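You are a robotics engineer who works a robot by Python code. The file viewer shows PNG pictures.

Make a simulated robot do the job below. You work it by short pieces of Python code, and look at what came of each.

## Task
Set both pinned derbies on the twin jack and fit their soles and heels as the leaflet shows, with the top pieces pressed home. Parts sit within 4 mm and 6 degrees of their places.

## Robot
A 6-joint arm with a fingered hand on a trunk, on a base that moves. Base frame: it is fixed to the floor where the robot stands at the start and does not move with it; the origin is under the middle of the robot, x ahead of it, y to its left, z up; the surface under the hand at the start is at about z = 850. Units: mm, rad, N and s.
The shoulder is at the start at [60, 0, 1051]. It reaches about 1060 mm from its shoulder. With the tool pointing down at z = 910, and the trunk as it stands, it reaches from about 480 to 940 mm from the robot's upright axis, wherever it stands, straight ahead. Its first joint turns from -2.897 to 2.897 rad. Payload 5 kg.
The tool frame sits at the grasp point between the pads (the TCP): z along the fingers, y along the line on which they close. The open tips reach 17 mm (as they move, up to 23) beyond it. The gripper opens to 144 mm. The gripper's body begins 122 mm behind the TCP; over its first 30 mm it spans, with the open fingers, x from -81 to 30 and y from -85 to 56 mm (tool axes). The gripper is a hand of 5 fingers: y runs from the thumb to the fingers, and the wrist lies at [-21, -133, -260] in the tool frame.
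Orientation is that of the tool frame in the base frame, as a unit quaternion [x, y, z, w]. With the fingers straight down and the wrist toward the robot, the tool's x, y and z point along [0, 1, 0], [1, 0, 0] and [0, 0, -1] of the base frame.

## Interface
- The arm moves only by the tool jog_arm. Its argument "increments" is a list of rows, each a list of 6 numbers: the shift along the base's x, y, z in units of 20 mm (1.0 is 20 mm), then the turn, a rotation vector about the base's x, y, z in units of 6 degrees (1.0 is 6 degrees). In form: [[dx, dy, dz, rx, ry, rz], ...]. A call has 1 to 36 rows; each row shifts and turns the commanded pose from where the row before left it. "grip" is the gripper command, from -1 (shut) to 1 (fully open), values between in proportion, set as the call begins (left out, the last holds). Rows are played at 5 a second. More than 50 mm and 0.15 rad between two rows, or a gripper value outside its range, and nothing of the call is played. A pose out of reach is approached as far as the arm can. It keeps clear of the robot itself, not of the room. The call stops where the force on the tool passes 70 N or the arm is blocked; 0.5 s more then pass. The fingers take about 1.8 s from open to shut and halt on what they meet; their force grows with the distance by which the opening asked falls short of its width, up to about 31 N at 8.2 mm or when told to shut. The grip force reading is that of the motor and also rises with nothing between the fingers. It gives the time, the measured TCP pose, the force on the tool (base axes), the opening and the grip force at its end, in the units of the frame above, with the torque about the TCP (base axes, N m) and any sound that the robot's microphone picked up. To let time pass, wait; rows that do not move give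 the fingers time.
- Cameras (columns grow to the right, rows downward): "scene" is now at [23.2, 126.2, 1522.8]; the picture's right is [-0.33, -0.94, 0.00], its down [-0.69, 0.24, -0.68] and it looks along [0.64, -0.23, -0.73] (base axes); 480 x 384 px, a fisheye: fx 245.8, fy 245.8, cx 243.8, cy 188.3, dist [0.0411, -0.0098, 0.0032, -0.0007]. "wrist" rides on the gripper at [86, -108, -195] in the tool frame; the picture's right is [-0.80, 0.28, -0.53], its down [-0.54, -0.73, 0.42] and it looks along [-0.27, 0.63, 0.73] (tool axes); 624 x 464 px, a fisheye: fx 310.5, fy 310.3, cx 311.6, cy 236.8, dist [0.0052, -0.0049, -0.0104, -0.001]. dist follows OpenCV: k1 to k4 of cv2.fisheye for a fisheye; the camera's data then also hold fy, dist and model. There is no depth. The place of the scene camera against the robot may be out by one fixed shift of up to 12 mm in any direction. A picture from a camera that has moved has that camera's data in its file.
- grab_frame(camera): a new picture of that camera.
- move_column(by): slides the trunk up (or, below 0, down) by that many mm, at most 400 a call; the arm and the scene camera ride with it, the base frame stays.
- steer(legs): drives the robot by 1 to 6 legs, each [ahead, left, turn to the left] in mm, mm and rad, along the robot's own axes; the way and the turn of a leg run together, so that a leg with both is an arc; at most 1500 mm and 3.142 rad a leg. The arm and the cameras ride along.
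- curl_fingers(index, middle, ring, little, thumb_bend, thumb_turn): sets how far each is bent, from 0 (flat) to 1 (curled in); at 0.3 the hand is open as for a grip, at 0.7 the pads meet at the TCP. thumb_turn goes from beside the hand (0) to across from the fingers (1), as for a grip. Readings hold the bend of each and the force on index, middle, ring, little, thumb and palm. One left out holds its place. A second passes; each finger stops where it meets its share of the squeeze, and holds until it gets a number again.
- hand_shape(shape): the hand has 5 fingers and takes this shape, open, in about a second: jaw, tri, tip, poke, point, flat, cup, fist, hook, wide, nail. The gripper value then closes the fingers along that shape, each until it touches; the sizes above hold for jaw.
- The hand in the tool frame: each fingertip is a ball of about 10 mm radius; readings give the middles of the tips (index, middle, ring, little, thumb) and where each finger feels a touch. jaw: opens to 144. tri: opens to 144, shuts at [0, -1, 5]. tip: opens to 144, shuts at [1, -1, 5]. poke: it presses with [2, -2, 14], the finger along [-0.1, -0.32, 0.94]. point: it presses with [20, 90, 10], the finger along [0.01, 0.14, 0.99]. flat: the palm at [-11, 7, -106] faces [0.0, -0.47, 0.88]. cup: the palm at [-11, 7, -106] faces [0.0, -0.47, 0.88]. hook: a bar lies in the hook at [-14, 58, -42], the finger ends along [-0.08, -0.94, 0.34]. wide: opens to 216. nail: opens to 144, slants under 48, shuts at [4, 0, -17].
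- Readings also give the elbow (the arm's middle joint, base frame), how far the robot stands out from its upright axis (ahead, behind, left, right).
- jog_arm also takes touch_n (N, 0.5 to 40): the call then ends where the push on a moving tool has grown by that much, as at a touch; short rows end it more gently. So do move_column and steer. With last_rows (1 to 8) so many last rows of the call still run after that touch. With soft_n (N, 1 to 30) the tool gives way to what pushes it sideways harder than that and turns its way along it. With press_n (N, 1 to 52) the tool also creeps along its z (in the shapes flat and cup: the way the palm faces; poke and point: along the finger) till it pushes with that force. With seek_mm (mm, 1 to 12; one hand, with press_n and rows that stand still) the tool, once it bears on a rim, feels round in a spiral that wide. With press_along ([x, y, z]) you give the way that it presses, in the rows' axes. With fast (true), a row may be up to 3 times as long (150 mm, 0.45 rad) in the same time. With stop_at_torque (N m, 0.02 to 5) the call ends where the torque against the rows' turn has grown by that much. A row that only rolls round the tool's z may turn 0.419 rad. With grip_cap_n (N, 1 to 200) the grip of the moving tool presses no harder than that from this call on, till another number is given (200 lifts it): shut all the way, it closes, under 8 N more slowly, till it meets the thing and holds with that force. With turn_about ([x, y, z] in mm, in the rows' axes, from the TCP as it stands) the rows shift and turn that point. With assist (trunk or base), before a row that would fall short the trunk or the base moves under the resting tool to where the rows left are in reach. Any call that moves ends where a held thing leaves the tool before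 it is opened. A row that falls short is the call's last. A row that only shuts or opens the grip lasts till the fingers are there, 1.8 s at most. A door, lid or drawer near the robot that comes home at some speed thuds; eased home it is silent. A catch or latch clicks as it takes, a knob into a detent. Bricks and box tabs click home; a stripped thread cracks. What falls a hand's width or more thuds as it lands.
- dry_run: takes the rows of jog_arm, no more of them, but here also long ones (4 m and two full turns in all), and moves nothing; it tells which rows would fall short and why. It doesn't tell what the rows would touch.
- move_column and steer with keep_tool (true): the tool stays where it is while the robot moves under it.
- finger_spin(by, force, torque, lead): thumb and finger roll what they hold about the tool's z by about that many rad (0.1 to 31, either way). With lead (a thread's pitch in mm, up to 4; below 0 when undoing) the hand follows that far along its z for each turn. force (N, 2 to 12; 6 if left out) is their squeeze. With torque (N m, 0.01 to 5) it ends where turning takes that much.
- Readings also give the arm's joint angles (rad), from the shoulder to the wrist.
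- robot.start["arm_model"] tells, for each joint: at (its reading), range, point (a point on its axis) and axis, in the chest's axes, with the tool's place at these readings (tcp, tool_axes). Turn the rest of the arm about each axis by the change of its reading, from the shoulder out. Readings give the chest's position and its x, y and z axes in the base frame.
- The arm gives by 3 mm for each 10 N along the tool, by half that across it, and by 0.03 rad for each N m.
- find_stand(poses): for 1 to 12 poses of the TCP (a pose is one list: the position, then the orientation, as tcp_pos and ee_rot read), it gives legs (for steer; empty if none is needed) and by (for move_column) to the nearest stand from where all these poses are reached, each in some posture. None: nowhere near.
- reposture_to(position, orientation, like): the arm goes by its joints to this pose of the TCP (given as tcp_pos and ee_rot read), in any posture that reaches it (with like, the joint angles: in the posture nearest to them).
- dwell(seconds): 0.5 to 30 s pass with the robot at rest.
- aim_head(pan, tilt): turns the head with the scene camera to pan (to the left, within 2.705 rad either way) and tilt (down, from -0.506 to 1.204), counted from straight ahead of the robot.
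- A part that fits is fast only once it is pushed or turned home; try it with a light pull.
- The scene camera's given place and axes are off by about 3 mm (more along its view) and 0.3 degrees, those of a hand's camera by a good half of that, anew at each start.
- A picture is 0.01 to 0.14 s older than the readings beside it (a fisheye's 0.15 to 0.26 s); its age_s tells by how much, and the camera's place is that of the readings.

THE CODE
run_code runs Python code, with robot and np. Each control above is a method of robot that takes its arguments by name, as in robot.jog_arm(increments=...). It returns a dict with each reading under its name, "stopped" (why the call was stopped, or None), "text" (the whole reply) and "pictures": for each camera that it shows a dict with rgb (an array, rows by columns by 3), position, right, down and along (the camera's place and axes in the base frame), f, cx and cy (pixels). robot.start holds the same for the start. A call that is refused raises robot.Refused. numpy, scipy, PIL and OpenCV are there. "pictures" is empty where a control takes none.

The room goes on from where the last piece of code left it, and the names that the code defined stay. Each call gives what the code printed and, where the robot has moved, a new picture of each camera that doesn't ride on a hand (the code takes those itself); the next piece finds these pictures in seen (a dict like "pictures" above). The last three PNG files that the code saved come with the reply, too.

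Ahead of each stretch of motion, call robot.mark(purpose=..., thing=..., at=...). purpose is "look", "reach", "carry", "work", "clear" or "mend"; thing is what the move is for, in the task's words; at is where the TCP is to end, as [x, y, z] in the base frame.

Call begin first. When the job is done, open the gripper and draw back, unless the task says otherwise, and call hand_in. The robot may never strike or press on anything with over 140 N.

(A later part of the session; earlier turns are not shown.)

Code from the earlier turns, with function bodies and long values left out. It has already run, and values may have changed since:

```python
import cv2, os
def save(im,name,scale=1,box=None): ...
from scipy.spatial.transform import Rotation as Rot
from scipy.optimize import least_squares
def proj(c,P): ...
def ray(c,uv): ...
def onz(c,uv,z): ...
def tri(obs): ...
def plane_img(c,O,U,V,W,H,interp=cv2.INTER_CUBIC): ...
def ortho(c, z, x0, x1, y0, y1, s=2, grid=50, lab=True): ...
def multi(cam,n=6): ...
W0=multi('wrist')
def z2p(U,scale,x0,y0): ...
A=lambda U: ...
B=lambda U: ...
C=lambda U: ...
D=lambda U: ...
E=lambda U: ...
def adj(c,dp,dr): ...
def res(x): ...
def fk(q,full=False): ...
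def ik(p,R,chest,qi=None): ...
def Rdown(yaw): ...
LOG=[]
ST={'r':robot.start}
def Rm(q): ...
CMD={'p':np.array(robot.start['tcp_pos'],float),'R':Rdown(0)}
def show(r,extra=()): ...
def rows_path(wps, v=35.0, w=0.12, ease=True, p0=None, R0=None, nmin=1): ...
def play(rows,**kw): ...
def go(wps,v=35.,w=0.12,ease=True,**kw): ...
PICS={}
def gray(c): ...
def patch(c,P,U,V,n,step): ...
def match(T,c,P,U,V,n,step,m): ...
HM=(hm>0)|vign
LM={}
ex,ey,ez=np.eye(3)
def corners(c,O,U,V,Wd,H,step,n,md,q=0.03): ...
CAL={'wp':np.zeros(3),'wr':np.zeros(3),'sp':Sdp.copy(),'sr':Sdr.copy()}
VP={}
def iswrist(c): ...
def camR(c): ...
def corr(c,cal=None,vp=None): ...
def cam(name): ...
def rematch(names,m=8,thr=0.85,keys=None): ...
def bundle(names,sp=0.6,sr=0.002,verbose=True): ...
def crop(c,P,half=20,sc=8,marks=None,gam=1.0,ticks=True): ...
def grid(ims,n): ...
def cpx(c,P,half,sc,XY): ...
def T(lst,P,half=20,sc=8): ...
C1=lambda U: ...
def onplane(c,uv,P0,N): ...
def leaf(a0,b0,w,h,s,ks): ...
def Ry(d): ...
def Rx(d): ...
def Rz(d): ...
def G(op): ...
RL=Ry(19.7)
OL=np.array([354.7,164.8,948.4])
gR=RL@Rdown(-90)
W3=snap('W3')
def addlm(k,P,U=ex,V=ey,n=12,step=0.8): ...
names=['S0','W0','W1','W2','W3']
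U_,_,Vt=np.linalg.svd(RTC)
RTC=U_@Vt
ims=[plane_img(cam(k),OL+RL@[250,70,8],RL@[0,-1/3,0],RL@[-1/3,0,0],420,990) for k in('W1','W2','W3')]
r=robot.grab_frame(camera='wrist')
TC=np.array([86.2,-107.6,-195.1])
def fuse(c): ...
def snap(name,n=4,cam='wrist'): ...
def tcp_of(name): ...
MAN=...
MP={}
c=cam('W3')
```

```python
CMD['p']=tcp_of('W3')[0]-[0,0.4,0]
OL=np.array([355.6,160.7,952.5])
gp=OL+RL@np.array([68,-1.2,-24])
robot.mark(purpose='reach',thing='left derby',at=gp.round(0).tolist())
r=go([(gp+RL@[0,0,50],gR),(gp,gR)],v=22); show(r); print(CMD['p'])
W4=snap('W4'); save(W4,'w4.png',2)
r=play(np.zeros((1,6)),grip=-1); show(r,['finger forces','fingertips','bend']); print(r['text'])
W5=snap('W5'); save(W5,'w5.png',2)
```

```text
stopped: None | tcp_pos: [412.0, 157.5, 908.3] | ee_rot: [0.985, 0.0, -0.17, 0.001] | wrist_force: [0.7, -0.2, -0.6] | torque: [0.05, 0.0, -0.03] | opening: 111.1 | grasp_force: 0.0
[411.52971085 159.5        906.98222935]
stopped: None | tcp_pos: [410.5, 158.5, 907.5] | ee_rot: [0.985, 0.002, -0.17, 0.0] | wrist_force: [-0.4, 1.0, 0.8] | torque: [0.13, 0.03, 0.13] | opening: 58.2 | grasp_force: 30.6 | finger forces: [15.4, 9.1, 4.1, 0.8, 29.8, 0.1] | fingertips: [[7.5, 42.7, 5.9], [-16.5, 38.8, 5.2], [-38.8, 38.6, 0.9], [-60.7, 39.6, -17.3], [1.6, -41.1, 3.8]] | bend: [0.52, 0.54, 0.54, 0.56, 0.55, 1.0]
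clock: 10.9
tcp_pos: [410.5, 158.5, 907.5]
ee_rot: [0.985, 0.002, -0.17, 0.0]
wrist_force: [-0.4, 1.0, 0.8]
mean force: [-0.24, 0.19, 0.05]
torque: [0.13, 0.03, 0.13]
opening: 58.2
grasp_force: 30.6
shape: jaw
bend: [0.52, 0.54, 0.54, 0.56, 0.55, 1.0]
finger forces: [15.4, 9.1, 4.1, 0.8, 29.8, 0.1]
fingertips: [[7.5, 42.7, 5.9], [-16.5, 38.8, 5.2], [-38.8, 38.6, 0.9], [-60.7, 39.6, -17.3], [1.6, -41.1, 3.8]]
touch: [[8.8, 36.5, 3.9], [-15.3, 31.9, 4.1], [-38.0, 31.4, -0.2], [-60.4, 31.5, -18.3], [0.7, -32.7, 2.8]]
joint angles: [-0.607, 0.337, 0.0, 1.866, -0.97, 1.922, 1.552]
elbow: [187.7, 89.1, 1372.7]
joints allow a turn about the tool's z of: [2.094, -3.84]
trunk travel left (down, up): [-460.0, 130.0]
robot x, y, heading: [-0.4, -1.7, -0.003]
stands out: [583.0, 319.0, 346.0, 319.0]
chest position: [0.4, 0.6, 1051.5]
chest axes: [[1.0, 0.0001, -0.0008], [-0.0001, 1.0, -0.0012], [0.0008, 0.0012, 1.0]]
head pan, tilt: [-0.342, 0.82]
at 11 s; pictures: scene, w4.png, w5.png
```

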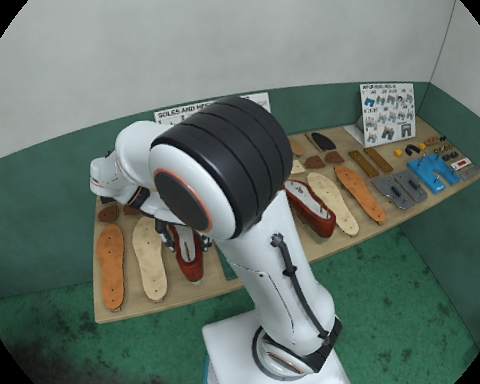

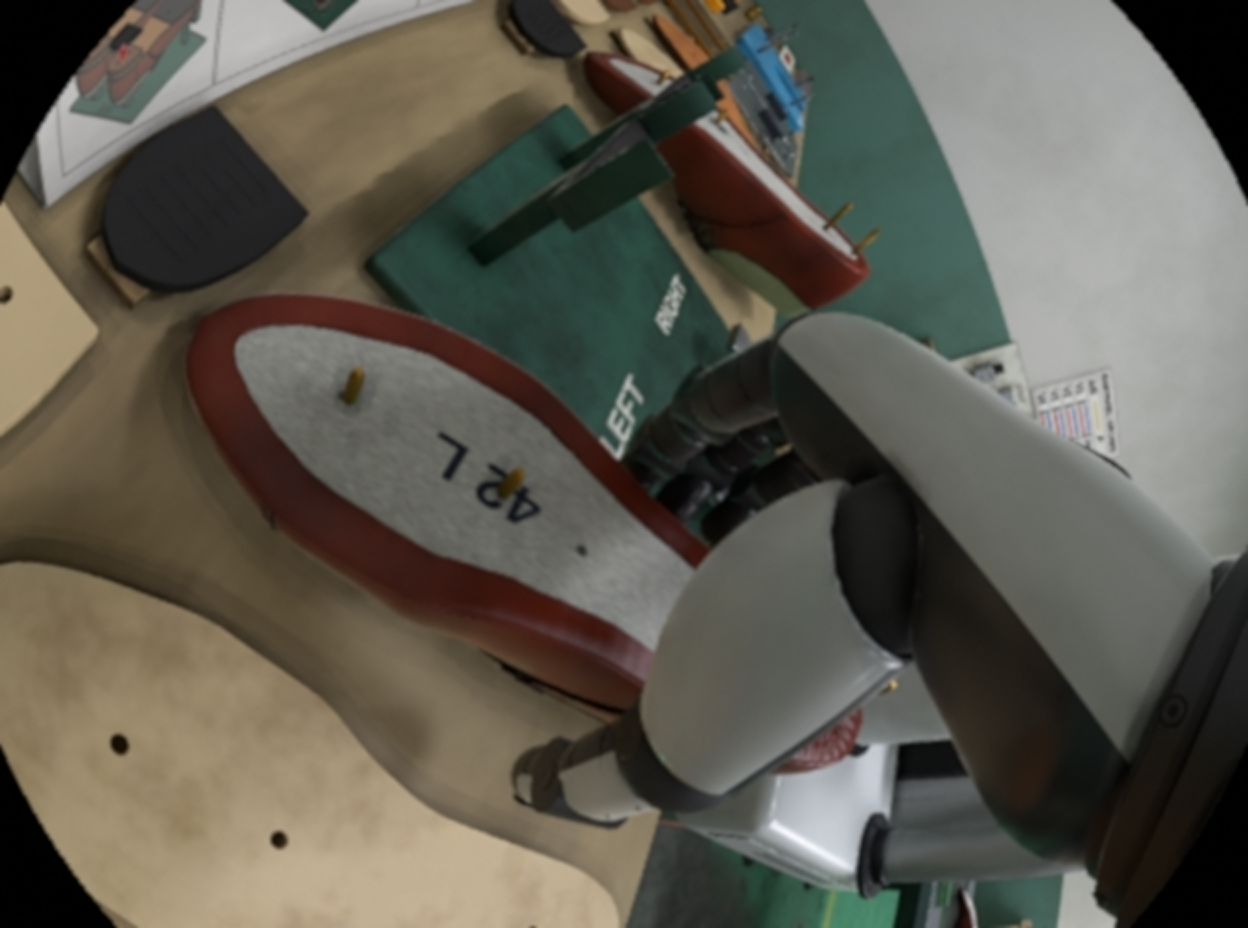

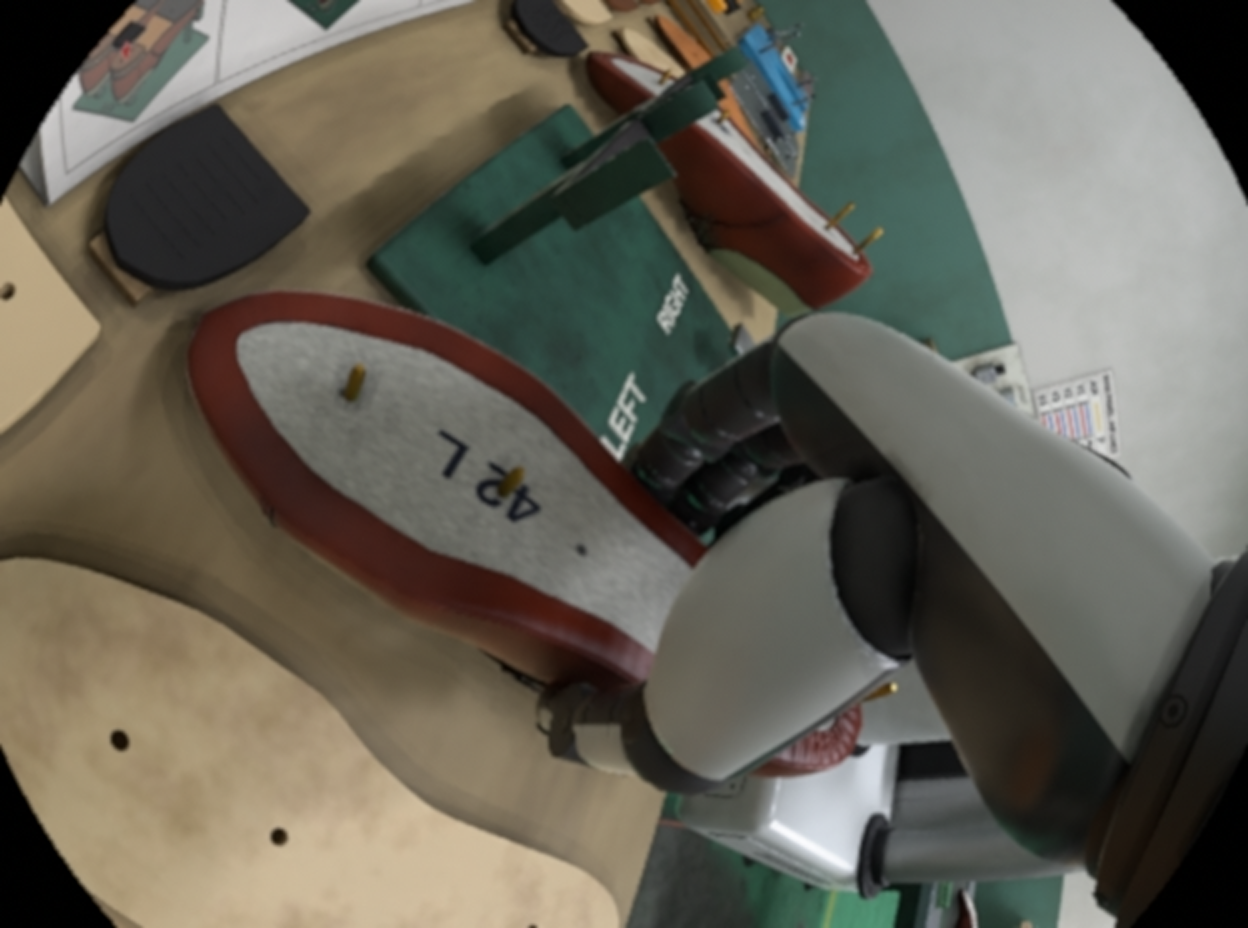

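```python
robot.mark(purpose='carry',thing='left derby',at=[398,24,953])
wps=[(gp+[0,0,45],Ry(15)@Rdown(-90)),([405,145,1000],Ry(3)@Rdown(-90)),([401,110,1010],Rdown(-90)),([397.7,23.5,1008],Rdown(-90))]
rows=rows_path(wps,v=25,w=0.09); print(len(rows), robot.dry_run(increments=rows.tolist())['text'])
r=play(np.vstack([rows,np.zeros((2,6))])); show(r,['finger forces','mean force','touch'])
W6=snap('W6'); save(W6,'w.png',2)
```

```text
11 every row is in reach
fingertips at the last pose, as now bent (base frame): [[405.0, -22.0, 1002.0], [381.0, -18.0, 1003.0], [358.0, -18.0, 1008.0], [336.0, -18.0, 1025.0], [398.0, 62.0, 1004.0]]
stopped: None | tcp_pos: [397.3, 20.4, 1007.3] | ee_rot: [1.0, 0.0, -0.001, -0.001] | wrist_force: [-0.3, 0.0, -7.1] | torque: [-0.01, 0.09, -0.01] | opening: 56.6 | grasp_force: 30.7 | finger forces: [15.6, 10.0, 4.6, 1.2, 30.0, 0.0] | mean force: [0.18, -0.12, -8.11] | touch: [[8.8, 35.4, 4.2], [-14.8, 32.1, 5.4], [-38.1, 30.8, 0.0], [-60.3, 29.7, -17.5], [0.8, -33.7, 2.6]]
at 14 s; pictures: scene, w.png
```

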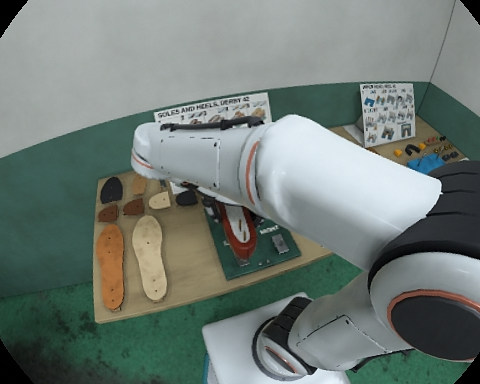

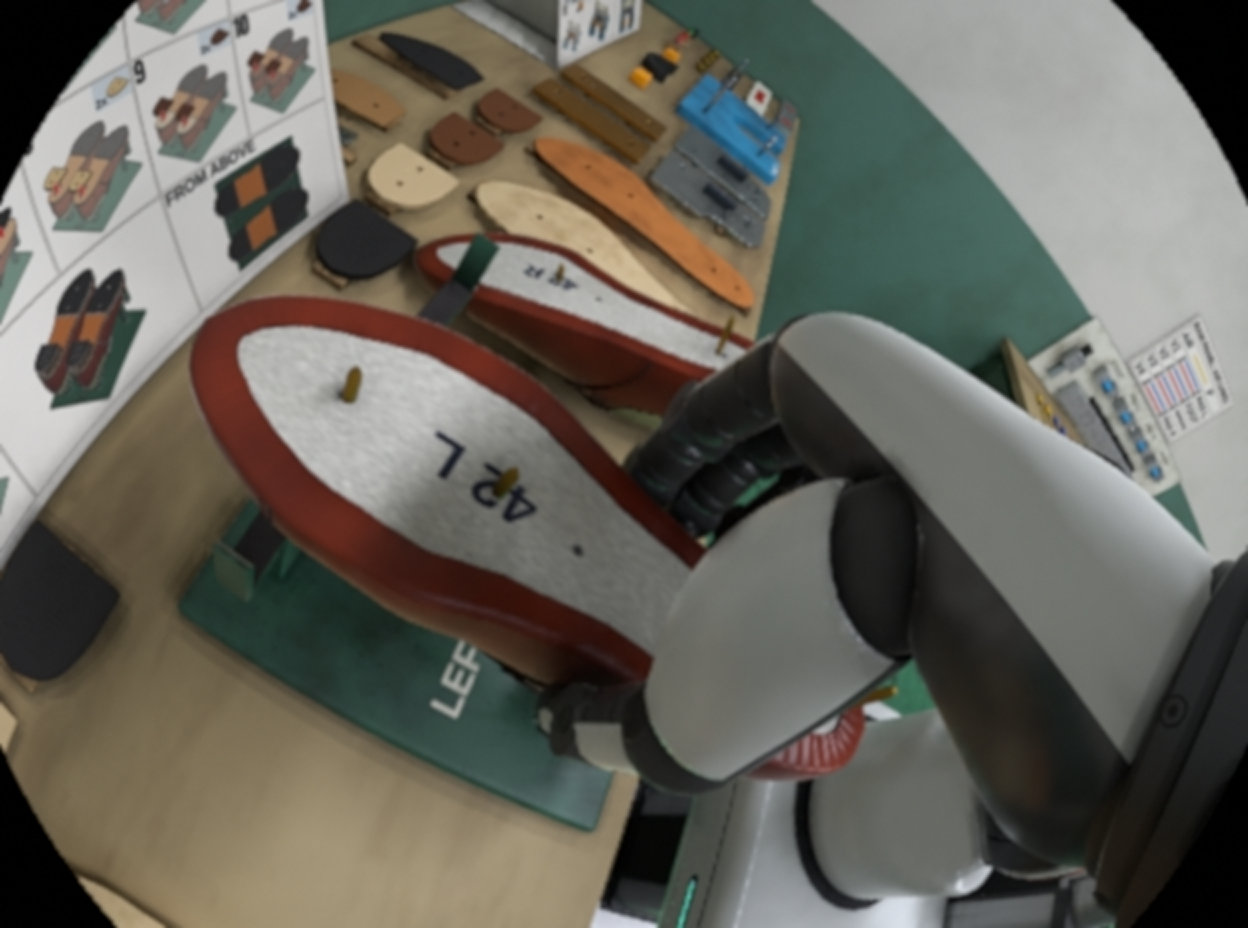

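```python
def drop_obs(keys,views):
    for k in keys:
        for v in views: LM[k]['obs'].pop(v,None)
Lk=['h20','Ltxt1','Ltxt2']
def newview(name,excl=(),m=10):
    # match the known landmarks into a new view against their best earlier view
    c=cam(name); n=0
    for key,l in LM.items():
        if 'U' not in l or key in excl or l.get('gone') or len(l['obs'])<1: continue
        N=np.cross(l['U'],l['V']); d1=c['position']-l['P']; best=None
        for k,uv in l['obs'].items():
            if k==name: continue
            d=PICS[k]['position']-l['P']; f=PICS[k]['f']
            sc=abs(np.log(f*np.sqrt(abs(d@N)/np.linalg.norm(d))/np.linalg.norm(d)/(c['f']*np.sqrt(abs(d1@N)/np.linalg.norm(d1))/np.linalg.norm(d1))))+np.arccos(np.clip(d@d1/np.linalg.norm(d)/np.linalg.norm(d1),-1,1))
            if best is None or sc<best[0]: best=(sc,k,uv)
        if best is None: continue
        cr=CC(best[1]); Pr=onplane(cr,best[2],l['P'],N)
        T_,ok=patch(cr,Pr,l['U'],l['V'],l['n'],l['step'])
        o=match(T_,c,l['P'],l['U'],l['V'],l['n'],l['step'],m)
        l['obs'].pop(name,None)
        if o and o[1]>0.88: l['obs'][name]=o[0]; n+=1
    return n
_cc={}
def CC(k):
    key=(k,VP.get(k,np.zeros(6)).tobytes(),CAL['wp'].tobytes())
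    if key not in _cc: _cc[key]=cam(k)
    return _cc[key]
def locate(name,excl=(),sp=0.7,sr=0.002,verbose=True):
    for it,m in enumerate((8,3)):
        newview(name,excl,m)
        ks=[k for k,l in LM.items() if name in l['obs'] and len(l['obs'])>=3]
        if len(ks)<3: print('few landmarks',ks); return
        P=np.array([LM[k]['P'] for k in ks]); uv=np.array([LM[k]['obs'][name] for k in ks]); sc=np.r_[[sp]*3,[sr]*3]
        def f(x):
            e=(proj(corr(PICS[name],vp=x*sc),P)-uv).ravel()
            return np.r_[np.sign(e)*np.sqrt(2*(np.sqrt(1+(e/0.15)**2)-1)),x]
        s=least_squares(f,np.zeros(6)); VP[name]=s.x*sc
    e=np.linalg.norm(proj(cam(name),P)-uv,axis=1)
    for k,ee in zip(ks,e):
        if ee>0.8: LM[k]['obs'].pop(name)
    if verbose: print(name,len(ks),'pts, med',np.median(e).round(2),'vp',VP[name][:3].round(1),np.degrees(VP[name][3:]).round(2),'tcp',tcp_of(name)[0].round(1))
locate('W4'); locate('W6',Lk)
names+=['W4','W6']; bundle(names)
ims=[]
for k,us in (('W3',[(168,241),(227,276),(254,298)]),('W4',[(176,193),(255,241),(290,275),(440,345)]),('W6',[(175,192),(253,241),(288,275),(440,345)])):
    for u in us: ims.append(crop(cam(k),u,12,14))
    if k=='W3': ims.append(crop(cam('W5'),(440,345),12,14))
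save(grid(ims,4),'a.png')
save(W4,'b.png',9,(285,15,445,165))
```

```text
W4 9 pts, med 0.23 vp [-2.2  1.1  0.5] [ 0.02  0.14 -0.1 ] tcp [410.1 159.  908.4]
W6 27 pts, med 0.1 vp [-1.   1.3  1.1] [ 0.3  -0.03 -0.03] tcp [ 396.6   22.  1008.3]
{'wp': array([1.5 , 0.27, 2.43]), 'wr': array([0.11, 0.07, 0.04]), 'sp': array([ 6.22, -5.24, -8.44]), 'sr': array([0.08, 0.16, 0.1 ])}
S0 77 med 0.06 [ 0.03 -0.03 -0.05] [0.01 0.03 0.02]
W0 91 med 0.02 [ 0.23  0.59 -0.19] [ 0.17  0.04 -0.05]
W1 85 med 0.02 [-0.75 -0.81  0.86] [-0.12 -0.12 -0.01]
W2 78 med 0.02 [ 1.35 -0.79 -0.25] [-0.25 -0.02  0.14]
W3 29 med 0.04 [ 0.52  0.03 -1.09] [ 0.09 -0.06 -0.02]
W4 8 med 0.04 [-1.2   0.39 -0.02] [-0.03  0.08 -0.08]
W6 27 med 0.04 [-0.17  0.61  0.74] [ 0.2  -0.07 -0.01]
at 14 s; pictures: a.png, b.png
```

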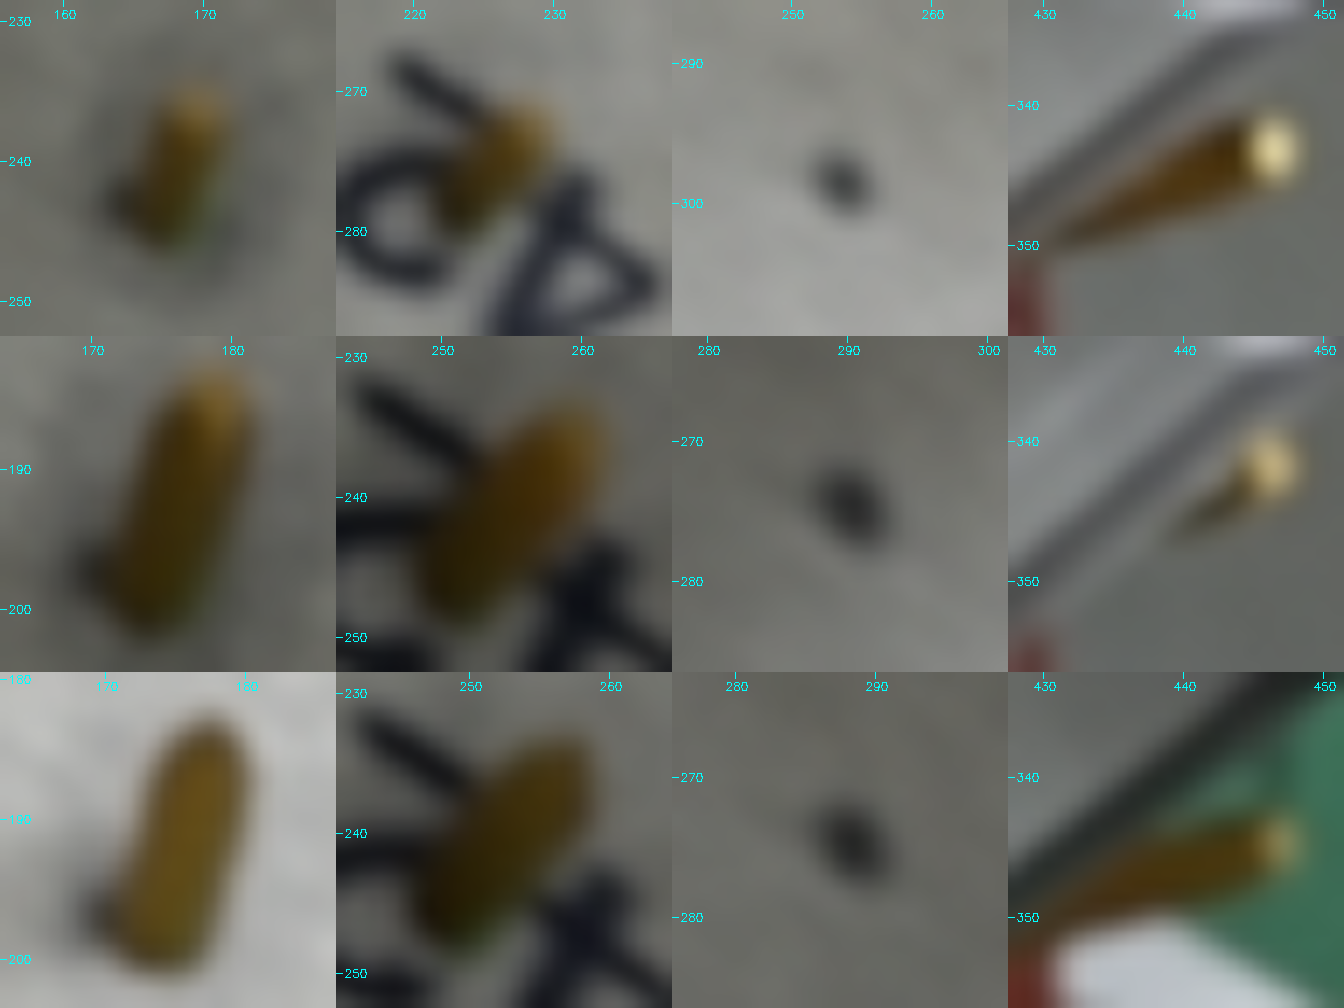

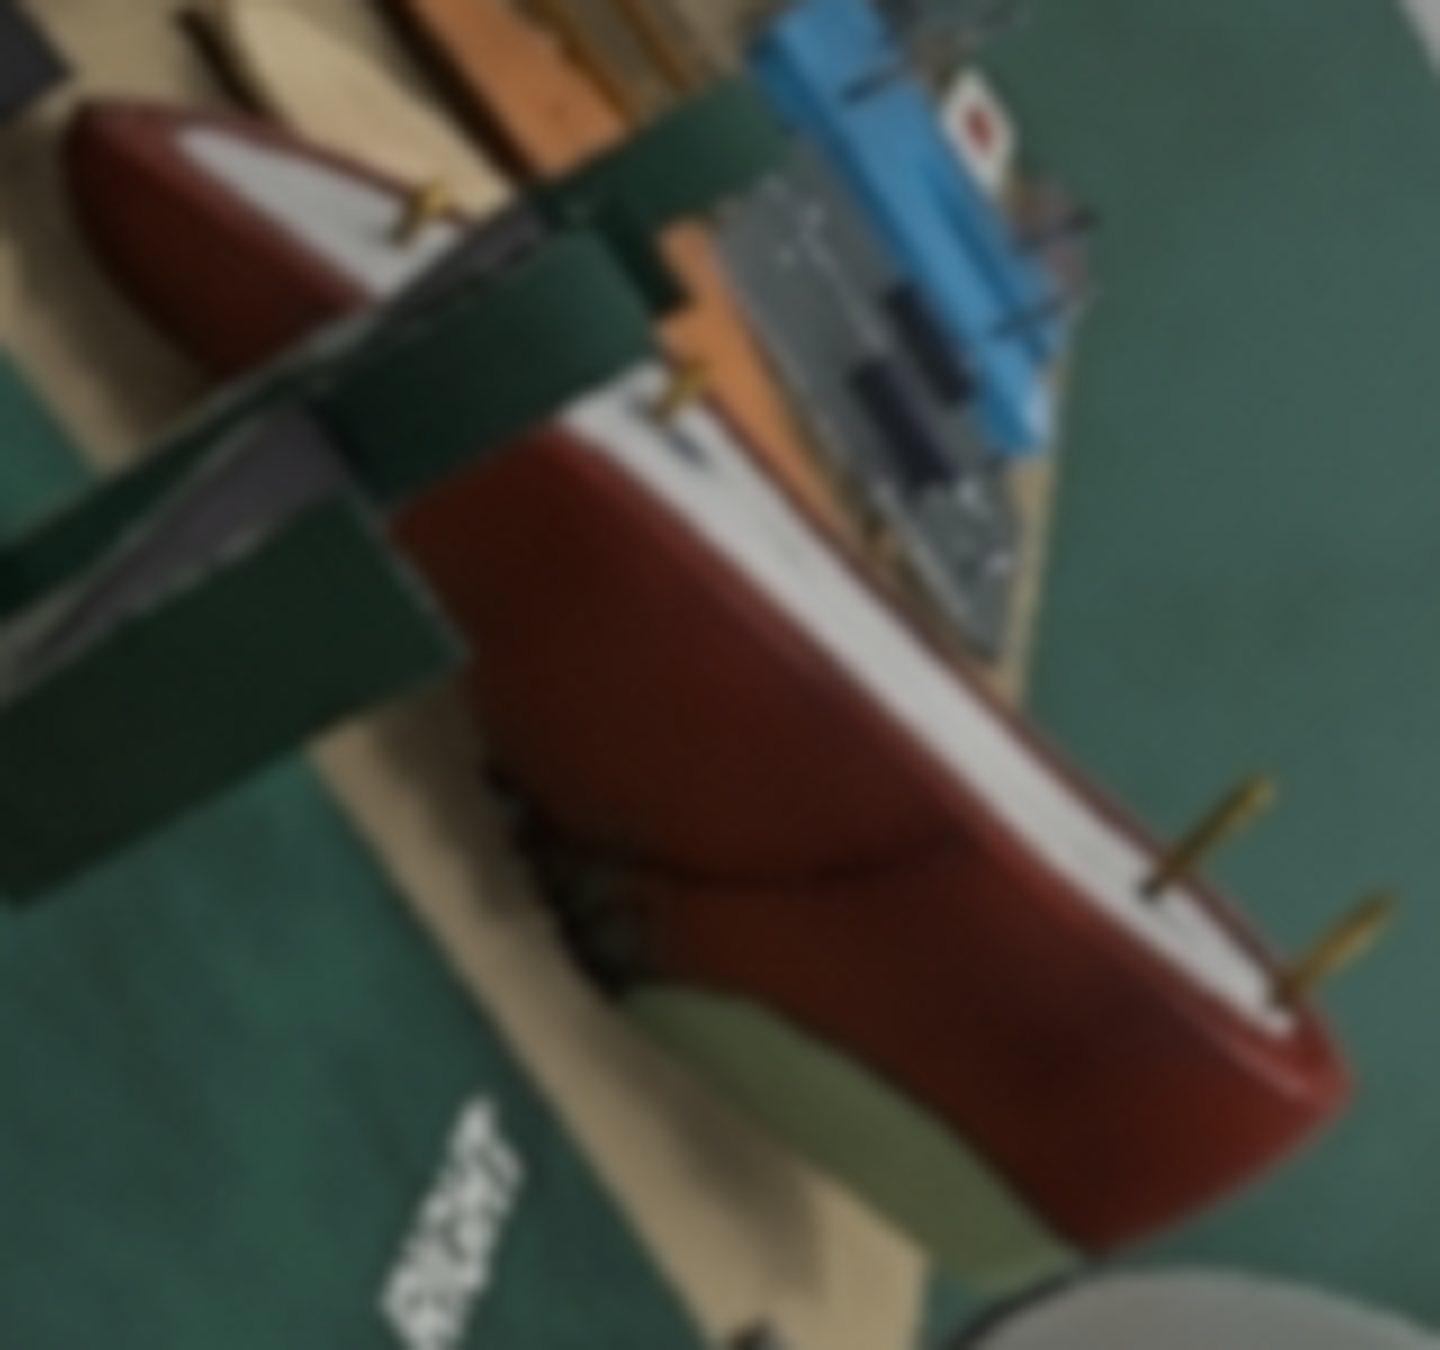

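```python
def cp(u,XY,half=12,sc=14): return z2p(np.array(XY)%(2*half*sc),sc,u[0]-half,u[1]-half)
MAN['L1b']+=[('W3',cp((168,241),(168,220))),('W4',cp((176,193),(160,598)))]
MAN['L1t']+=[('W3',cp((168,241),(197,108))),('W4',cp((176,193),(218,393)))]
MAN['L2t']=[('W3',cp((227,276),(530,122))),('W4',cp((255,241),(578,428))),('W2',(128.9,347.4)),('W1',(34.8,272.6))]
MAN['L2b']=[('W3',cp((227,276),(466,208))),('W4',cp((255,241),(457,585))),('W2',(128.8,352.4)),('W1',(36,279.8))]
MAN['Ltk2']=[('W3',cp((254,298),(842,184))),('W4',cp((290,275),(853,508))),('W2',E((285,758))),('W1',E((59,606)))]
MAN['L4t']=[('W4',cp((440,345),(1272,464)))]
B4=lambda U:z2p(U,9,285,15)
MAN['R3b']+=[('W4',B4((1152,892)))];MAN['R3t']+=[('W4',B4((1268,780)))];MAN['R4b']+=[('W4',B4((1281,1001)))];MAN['R4t']+=[('W4',B4((1390,896)))]
for k,v in MAN.items():
    if len(v)>1:
        MP[k],e=tri([(cam(n),u) for n,u in v]); print(k,MP[k].round(1),np.abs(e).max())
c=cam('W4'); yR=MP['R3b'][1]
print('last edge',[onplane(c,B4(u),np.array([0,yR+12,0]),ey).round(1) for u in[(625,995),(700,1070),(800,1160),(900,1235),(985,1298)]])
```

```text
L1b [530.6 159.9 897. ] 0.4
L1t [536.3 159.9 911.4] 0.3
spL [329.7  23.9 918.9] 0.1
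spR [329.7 -96.5 915.3] 0.3
Ltack [351.6 159.7 953.6] 0.1
L3b [355.6 159.5 951.1] 0.3
R3b [ 356.8 -232.3  953.4] 0.7
R3t [ 368.7 -233.4  983.8] 0.4
R4b [ 326.4 -232.4  966.6] 0.5
R4t [ 337.7 -233.8  994.9] 0.4
R1b [ 530.7 -232.9  897. ] 0.1
R1t [ 535.6 -232.4  912.1] 0.1
L2t [483.9 159.  932. ] 1.3
L2b [479.2 160.  919.5] 0.8
Ltk2 [447.2 159.8 926.1] 0.2
last edge [array([ 384.8, -220.3,  854.6]), array([ 364. , -220.3,  859.3]), array([ 337.8, -220.3,  867.1]), array([ 314.1, -220.3,  877.1]), array([ 293.9, -220.3,  886.1])]
at 14 s; pictures: none, as the robot has not moved
```

```python
def track(c0,c1,uv,n=9,m=8,thr=0.7,hp=3):
    def pre(c):
        g=np.log(gray(c)+5); return (g-cv2.GaussianBlur(g,(0,0),hp)).astype(np.float32)
    g0,g1=pre(c0),pre(c1); out=[]
    for u in np.atleast_2d(uv):
        T_=cv2.getRectSubPix(g0,(2*n+1,2*n+1),tuple(map(float,u))); I=cv2.getRectSubPix(g1,(2*(n+m)+1,)*2,tuple(map(float,u)))
        s=cv2.matchTemplate(I,T_,cv2.TM_CCOEFF_NORMED); i,j=np.unravel_index(s.argmax(),s.shape)
        if i in(0,2*m) or j in(0,2*m) or s[i,j]<thr: out.append([np.nan]*2); continue
        dx=(s[i,j-1]-s[i,j+1])/2/(s[i,j-1]-2*s[i,j]+s[i,j+1]); dy=(s[i-1,j]-s[i+1,j])/2/(s[i-1,j]-2*s[i,j]+s[i+1,j])
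        out.append([u[0]+j-m+dx,u[1]+i-m+dy])
    return np.array(out)
wprof=lambda u: np.interp(u,[-33,0,30,60,95,128,155,185,228],[2,0,0.5,3,7.6,11.5,11.3,8.4,2.5])
RL=Ry(19.7); OL=np.array([355.9,159.7,951.6])
for k in('L1b','L1t','L2b','L2t','Ltk2','Ltack'): print(k,(RL.T@(MP[k]-OL)).round(1))
for k in('R1b','R1t','R3b','R3t','R4b','R4t'): print(k,(RL.T@(MP[k]-OL)).round(1))
Q=np.array([[u,v,wprof(u)] for u in range(70,215,10) for v in(-20,-10,0,10,20) if (abs(v)<15 or 115<u<185) and np.hypot(u-185,v+5)>17 and np.hypot(u-128,v+5)>17])
uv4=proj(cam('W4'),OL+Q@RL.T); uv6=track(W4,W6,uv4,n=7,thr=0.6); ok=~np.isnan(uv6[:,0]); print(ok.sum(),len(ok))
p4=onplane(cam('W4'),MAN['L4t'][0][1],OL,ey); print('pin4 tip',RL.T@(p4-OL))
Qx=np.array([RL.T@(MP['L1t']-OL),RL.T@(MP['L2t']-OL),RL.T@(p4-OL)])
ux4=proj(cam('W4'),OL+Qx@RL.T)
d1=cp((175,192),(206,742))-cp((176,193),(218,393)); d2=cp((253,241),(568,760))-cp((255,241),(578,428)); d3=cp((440,345),(1274,845))-cp((440,345),(1272,464))
ux6=ux4+np.array([d1,d2,d3]); print(d1,d2,d3)
def fitpose(c,Q,uv,O0,R0,wt=None,sp=5,sr=0.05,s=0.15,show_=True):
    wt=np.ones(len(Q)) if wt is None else np.array(wt); ctr=Q.mean(0)
    def pose(x):
        R=Rot.from_rotvec(x[3:]*sr).as_matrix()@R0; return O0+R0@ctr+x[:3]*sp-R@ctr,R
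    def f(x):
        O,R=pose(x); e=((proj(c,O+Q@R.T)-uv)*wt[:,None]).ravel()
        return np.r_[np.sign(e)*np.sqrt(2*(np.sqrt(1+(e/s)**2)-1)),x]
    so=least_squares(f,np.zeros(6)); O,R=pose(so.x); e=proj(c,O+Q@R.T)-uv
    if show_: print('fit med',np.median(np.abs(e)).round(2),'max',np.abs(e).max().round(2),'O',O.round(2),'rpy',Rot.from_matrix(R).as_euler('xyz',degrees=True).round(2))
    return O,R
def moved(O,R,a,b):
    pa,Ra=tcp_of(a); pb,Rb=tcp_of(b); D_=Rb@Ra.T; return pb+D_@(O-pa),D_@R
O6,R6=moved(OL,RL,'W4','W6'); print(O6,Rot.from_matrix(R6).as_euler('xyz',degrees=True))
O6,R6=fitpose(cam('W6'),np.vstack([Q[ok],Qx]),np.vstack([uv6[ok],ux6]),O6,R6,np.r_[np.ones(ok.sum()),1,1,2])
print('thimble',O6+R6@[0,0,-85],'toe',O6+R6@[195,0,-30],'tcp',tcp_of('W6')[0],CMD['p'])
```

```text
L1b [182.9   0.2   7.5]
L1t [183.4   0.2  22.9]
L2b [126.9   0.3  11.4]
L2t [127.2  -0.7  24.7]
Ltk2 [94.6  0.1  6.8]
Ltack [-4.7  0.   0.4]
R1b [ 182.9 -392.6    7.5]
R1t [ 182.5 -392.1   23.4]
R3b [ 2.00e-01 -3.92e+02  2.00e+00]
R3t [   1.2 -393.1   34.6]
R4b [ -32.8 -392.1    4.2]
R4t [ -31.7 -393.5   34.6]
38 38
pin4 tip [-31.60696337   0.          36.69369938]
[-1.85714286 -0.07142857] [-2.71428571 -0.28571429] [0.14285714 3.21428571]
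[ 330.86983005   22.51282706 1030.83315747] [0.27354577 0.32214291 0.11524513]
fit med 0.16 max 0.9 O [ 331.71   24.99 1031.86] rpy [-0.32  1.55 -1.27]
thimble [329.40593576  24.56533354 946.88761071] toe [525.77631627  20.50537916 996.60873728] tcp [ 397.37590963   21.32080972 1007.92130971] [ 397.7   23.5 1008. ]
at 14 s; pictures: none, as the robot has not moved
```

```python
def sync(name):
    CMD['p'],CMD['R']=tcp_of(name)
def hold(O,R,name):
    p_,R_=tcp_of(name); return R_.T@(O-p_),R_.T@R
def tcp_for(h,O,R):
    Rt=R@h[1].T; return O-Rt@h[0],Rt
sync('W6'); R6t=R6@Ry(1.2)
h=hold(O6,R6t,'W6')
SPL=np.array([329.7,24.0,892.]); SPR=np.array([329.7,-96.2,892.])
p1,R1=tcp_for(h,SPL+[0,0,85+31],np.eye(3)); print(p1,CMD['p'])
r=go((p1,R1),v=10); show(r)
r=play([[0,0,-0.15,0,0,0]]*13,touch_n=6); show(r,['finger forces']); print(r['text'].split('\n')[0:3])
W7=snap('W7'); save(W7,'w.png',2)
```

```text
[396.5044625   21.91818666 987.22966722] [ 397.37590963   21.32080972 1007.92130971]
stopped: None | tcp_pos: [395.4, 21.5, 986.9] | ee_rot: [1.0, 0.011, 0.025, -0.002] | wrist_force: [-0.2, 0.3, -8.4] | torque: [0.0, 0.04, -0.03] | opening: 56.6 | grasp_force: 31.1
stopped: stopped in row 13: the force on the tool changed by as much as was asked; the commanded pose now lies on the row's line, as far along as the tool got | tcp_pos: [396.1, 20.8, 956.0] | ee_rot: [1.0, 0.011, 0.024, -0.003] | wrist_force: [-0.5, -0.7, -7.4] | torque: [-0.04, 0.08, -0.02] | opening: 56.6 | grasp_force: 31.2 | finger forces: [15.2, 10.3, 4.9, 1.6, 30.7, 0.0]
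['clock: 18.1', 'tcp_pos: [396.1, 20.8, 956.0]', 'ee_rot: [1.0, 0.011, 0.024, -0.003]']
at 18 s; pictures: scene, w.png
```

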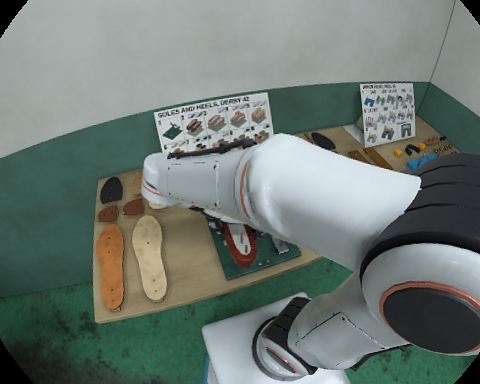

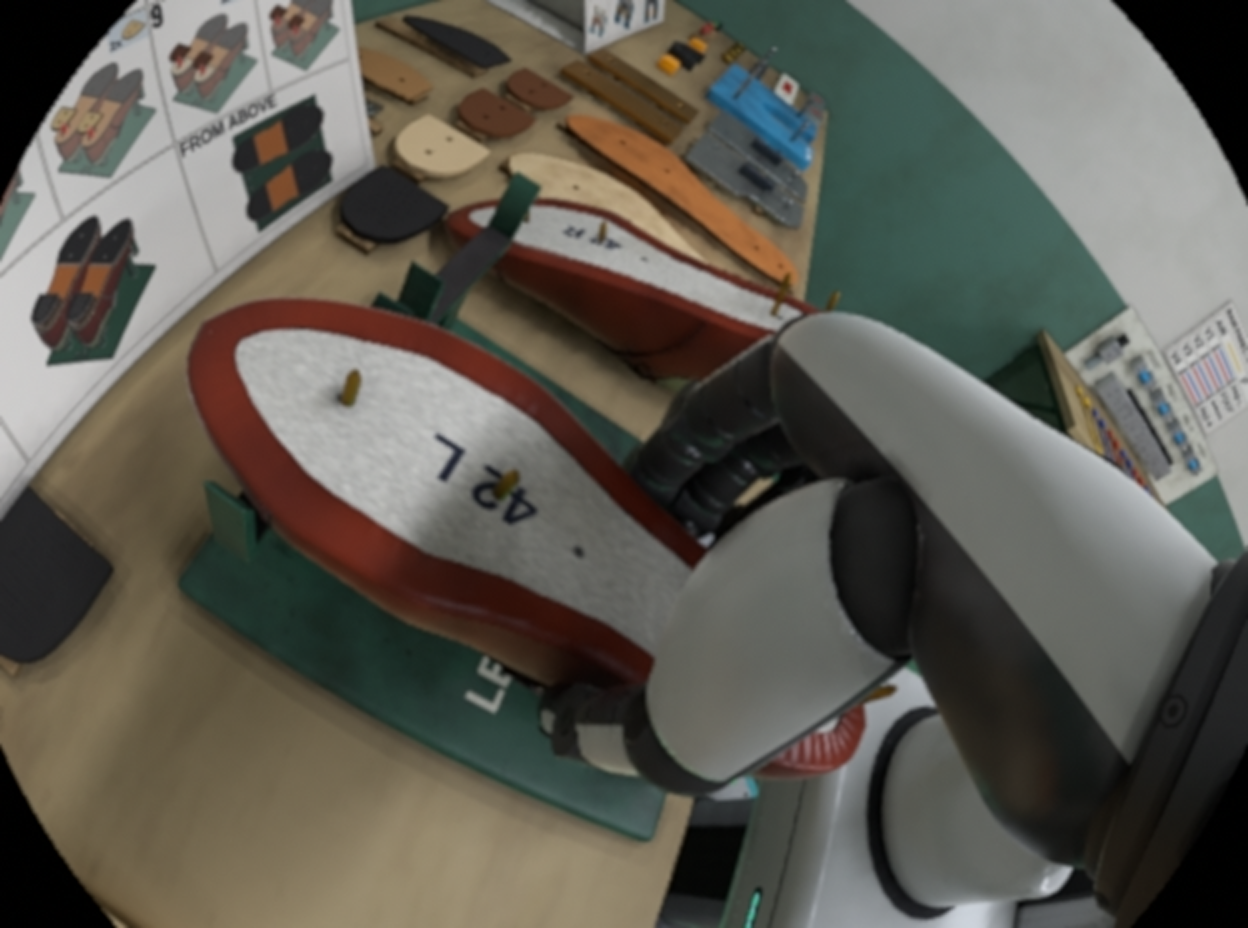

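```python
locate('W7',Lk)
uv7=track(W4,W7,uv4,n=7,thr=0.6); ok=~np.isnan(uv7[:,0])
O7,R7=moved(O6,R6,'W6','W7'); print(O7)
O7,R7=fitpose(cam('W7'),Q[ok],uv7[ok],O7,R7,sp=1,sr=0.015)
r=play([[0,0,-0.06,0,0,0]]*2+[[0]*6]*2); show(r,['mean force'])
```

```text
W7 18 pts, med 0.1 vp [ 0.2 -0.6  0.5] [ 0.07  0.   -0.03] tcp [396.6  21.2 956.2]
[329.67600882  23.47573272 976.679996  ]
fit med 0.13 max 1.46 O [329.23  23.21 977.37] rpy [ 0.25 -1.23  0.34]
stopped: None | tcp_pos: [395.8, 20.9, 955.8] | ee_rot: [1.0, 0.011, 0.027, -0.002] | wrist_force: [2.5, 0.4, -0.1] | torque: [-0.08, 0.11, -0.05] | opening: 56.6 | grasp_force: 30.9 | mean force: [2.35, 0.08, 0.41]
at 19 s; pictures: scene
```

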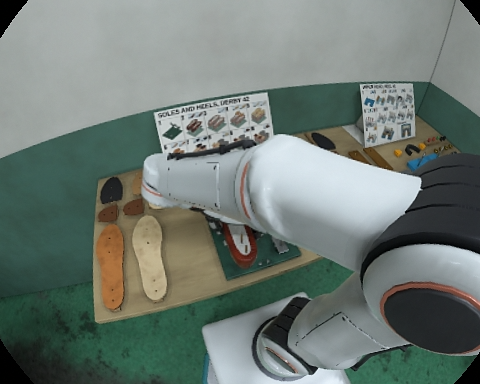

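```python
robot.mark(purpose='clear',thing='left derby',at=[405,10,1050])
r=play(np.zeros((1,6)),grip=G(110)); show(r)
W8=snap('W8'); locate('W8',Lk)
CMD['p']=tcp_of('W8')[0]; CMD['R']=tcp_of('W8')[1]
r=go([([398,21,1000],Ry(-1)@Rdown(-90)),([410,10,1055],Ry(3)@Rdown(-90))],v=30); show(r)
W9=snap('W9'); locate('W9',Lk)
save(W8,'w8.png',2); save(W9,'w9.png',2)
```

```text
stopped: None | tcp_pos: [396.2, 21.1, 955.7] | ee_rot: [1.0, 0.011, 0.026, -0.003] | wrist_force: [0.2, -0.1, -0.9] | torque: [0.01, 0.04, 0.0] | opening: 112.3 | grasp_force: 0.1
W8 18 pts, med 0.1 vp [-0.1  0.6  0.9] [ 0.05 -0.03 -0.1 ] tcp [396.7  21.5 956.1]
stopped: None | tcp_pos: [409.5, 10.9, 1053.1] | ee_rot: [1.0, -0.001, -0.027, 0.001] | wrist_force: [-0.1, -0.4, -0.3] | torque: [0.03, 0.01, 0.01] | opening: 112.3 | grasp_force: 0.0
W9 30 pts, med 0.06 vp [0.  0.3 1.1] [ 0.13 -0.07 -0.04] tcp [ 409.4   10.6 1053.3]
at 23 s; pictures: scene, w8.png, w9.png
```

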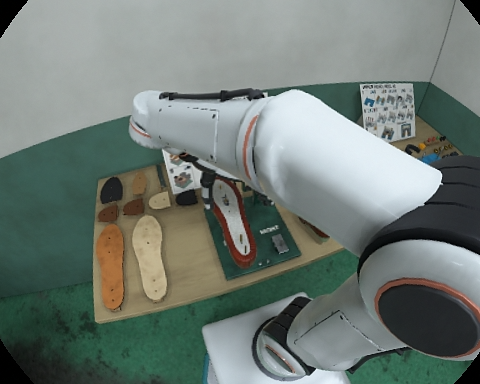

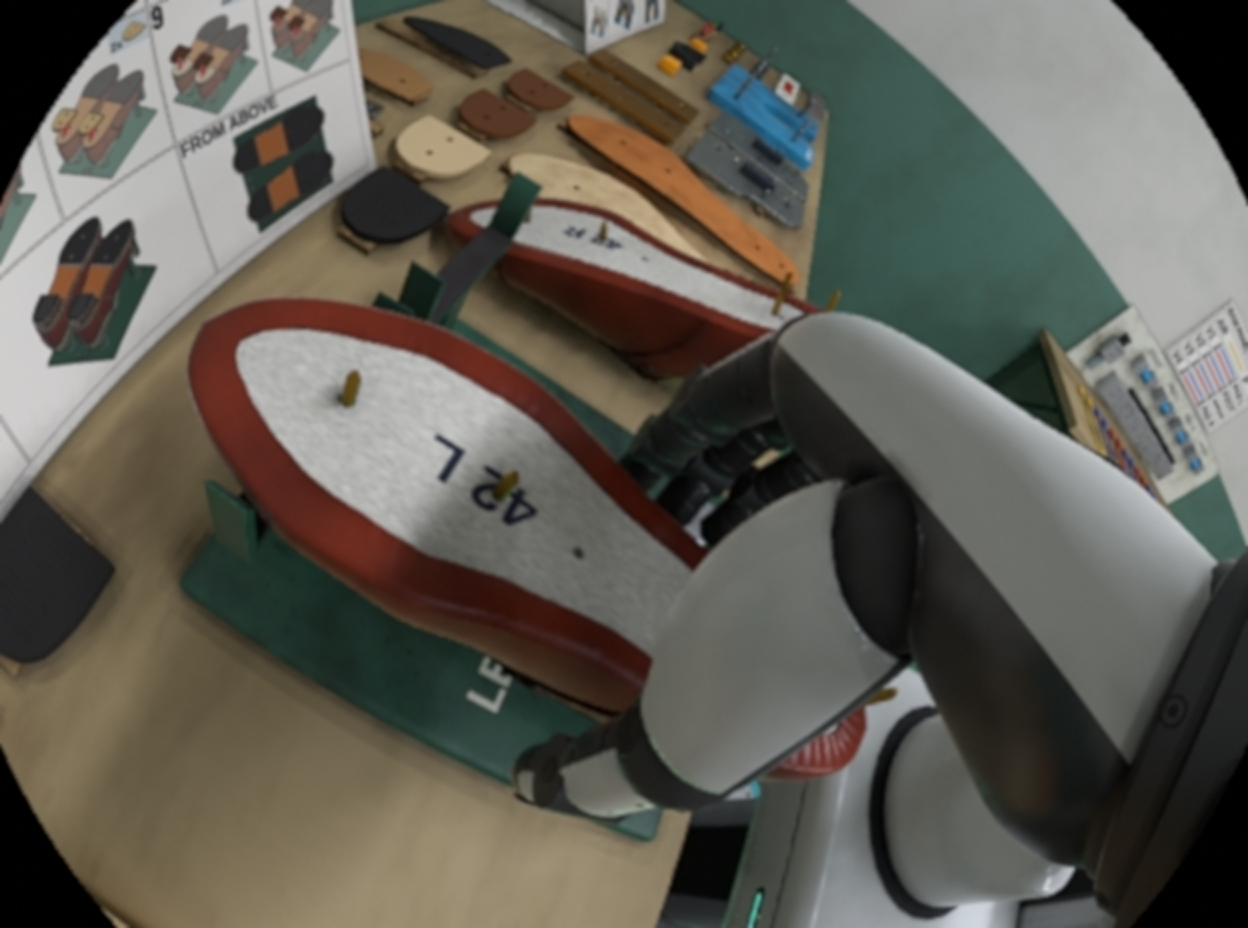

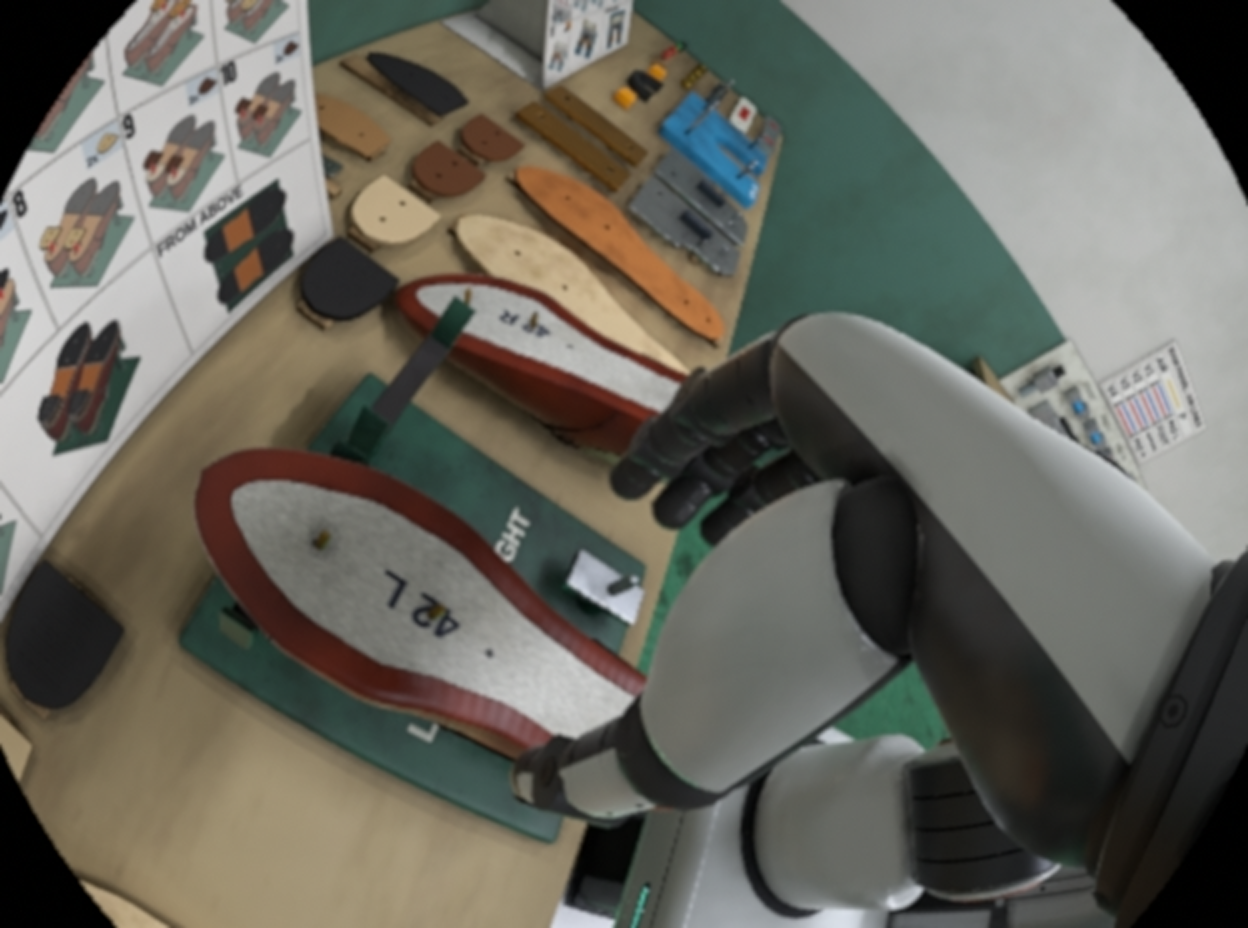

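```python
sync('W9')
OR=np.array([356.3,-232.5,951.8]); RG21=Ry(21)
gp=OR+RL@np.array([68,1.2,-24]); gR=RG21@Rdown(-90)
robot.mark(purpose='reach',thing='right derby',at=gp.round(0).tolist())
rows=rows_path([([435,-120,1050],Ry(11)@Rdown(-90)),([446,-205,1015],Ry(19)@Rdown(-90)),(gp+RG21@[0,0,70],gR)],v=38)
print(robot.dry_run(increments=np.vstack([rows,np.r_[RG21@[0,0,-70]/20,0,0,0]]).tolist())['text'])
r=play(rows); show(r)
W10=snap('W10'); locate('W10',Lk); print(CMD['p'])
save(W10,'w.png',2)
```

```text
every row is in reach
fingertips at the last pose, as now bent (base frame): [[418.0, -298.0, 896.0], [395.0, -297.0, 905.0], [376.0, -298.0, 919.0], [364.0, -299.0, 945.0], [410.0, -166.0, 900.0]]
stopped: None | tcp_pos: [437.3, -233.9, 967.9] | ee_rot: [0.983, 0.001, -0.184, 0.001] | wrist_force: [-0.5, 0.6, -0.3] | torque: [-0.05, -0.03, -0.01] | opening: 112.4 | grasp_force: 0.1
W10 10 pts, med 0.55 vp [-0.3  1.6  0. ] [0.22 0.13 0.06] tcp [ 437.5 -232.   968.2]
[ 437.31546731 -231.3         971.63285921]
at 25 s; pictures: scene, w.png
```

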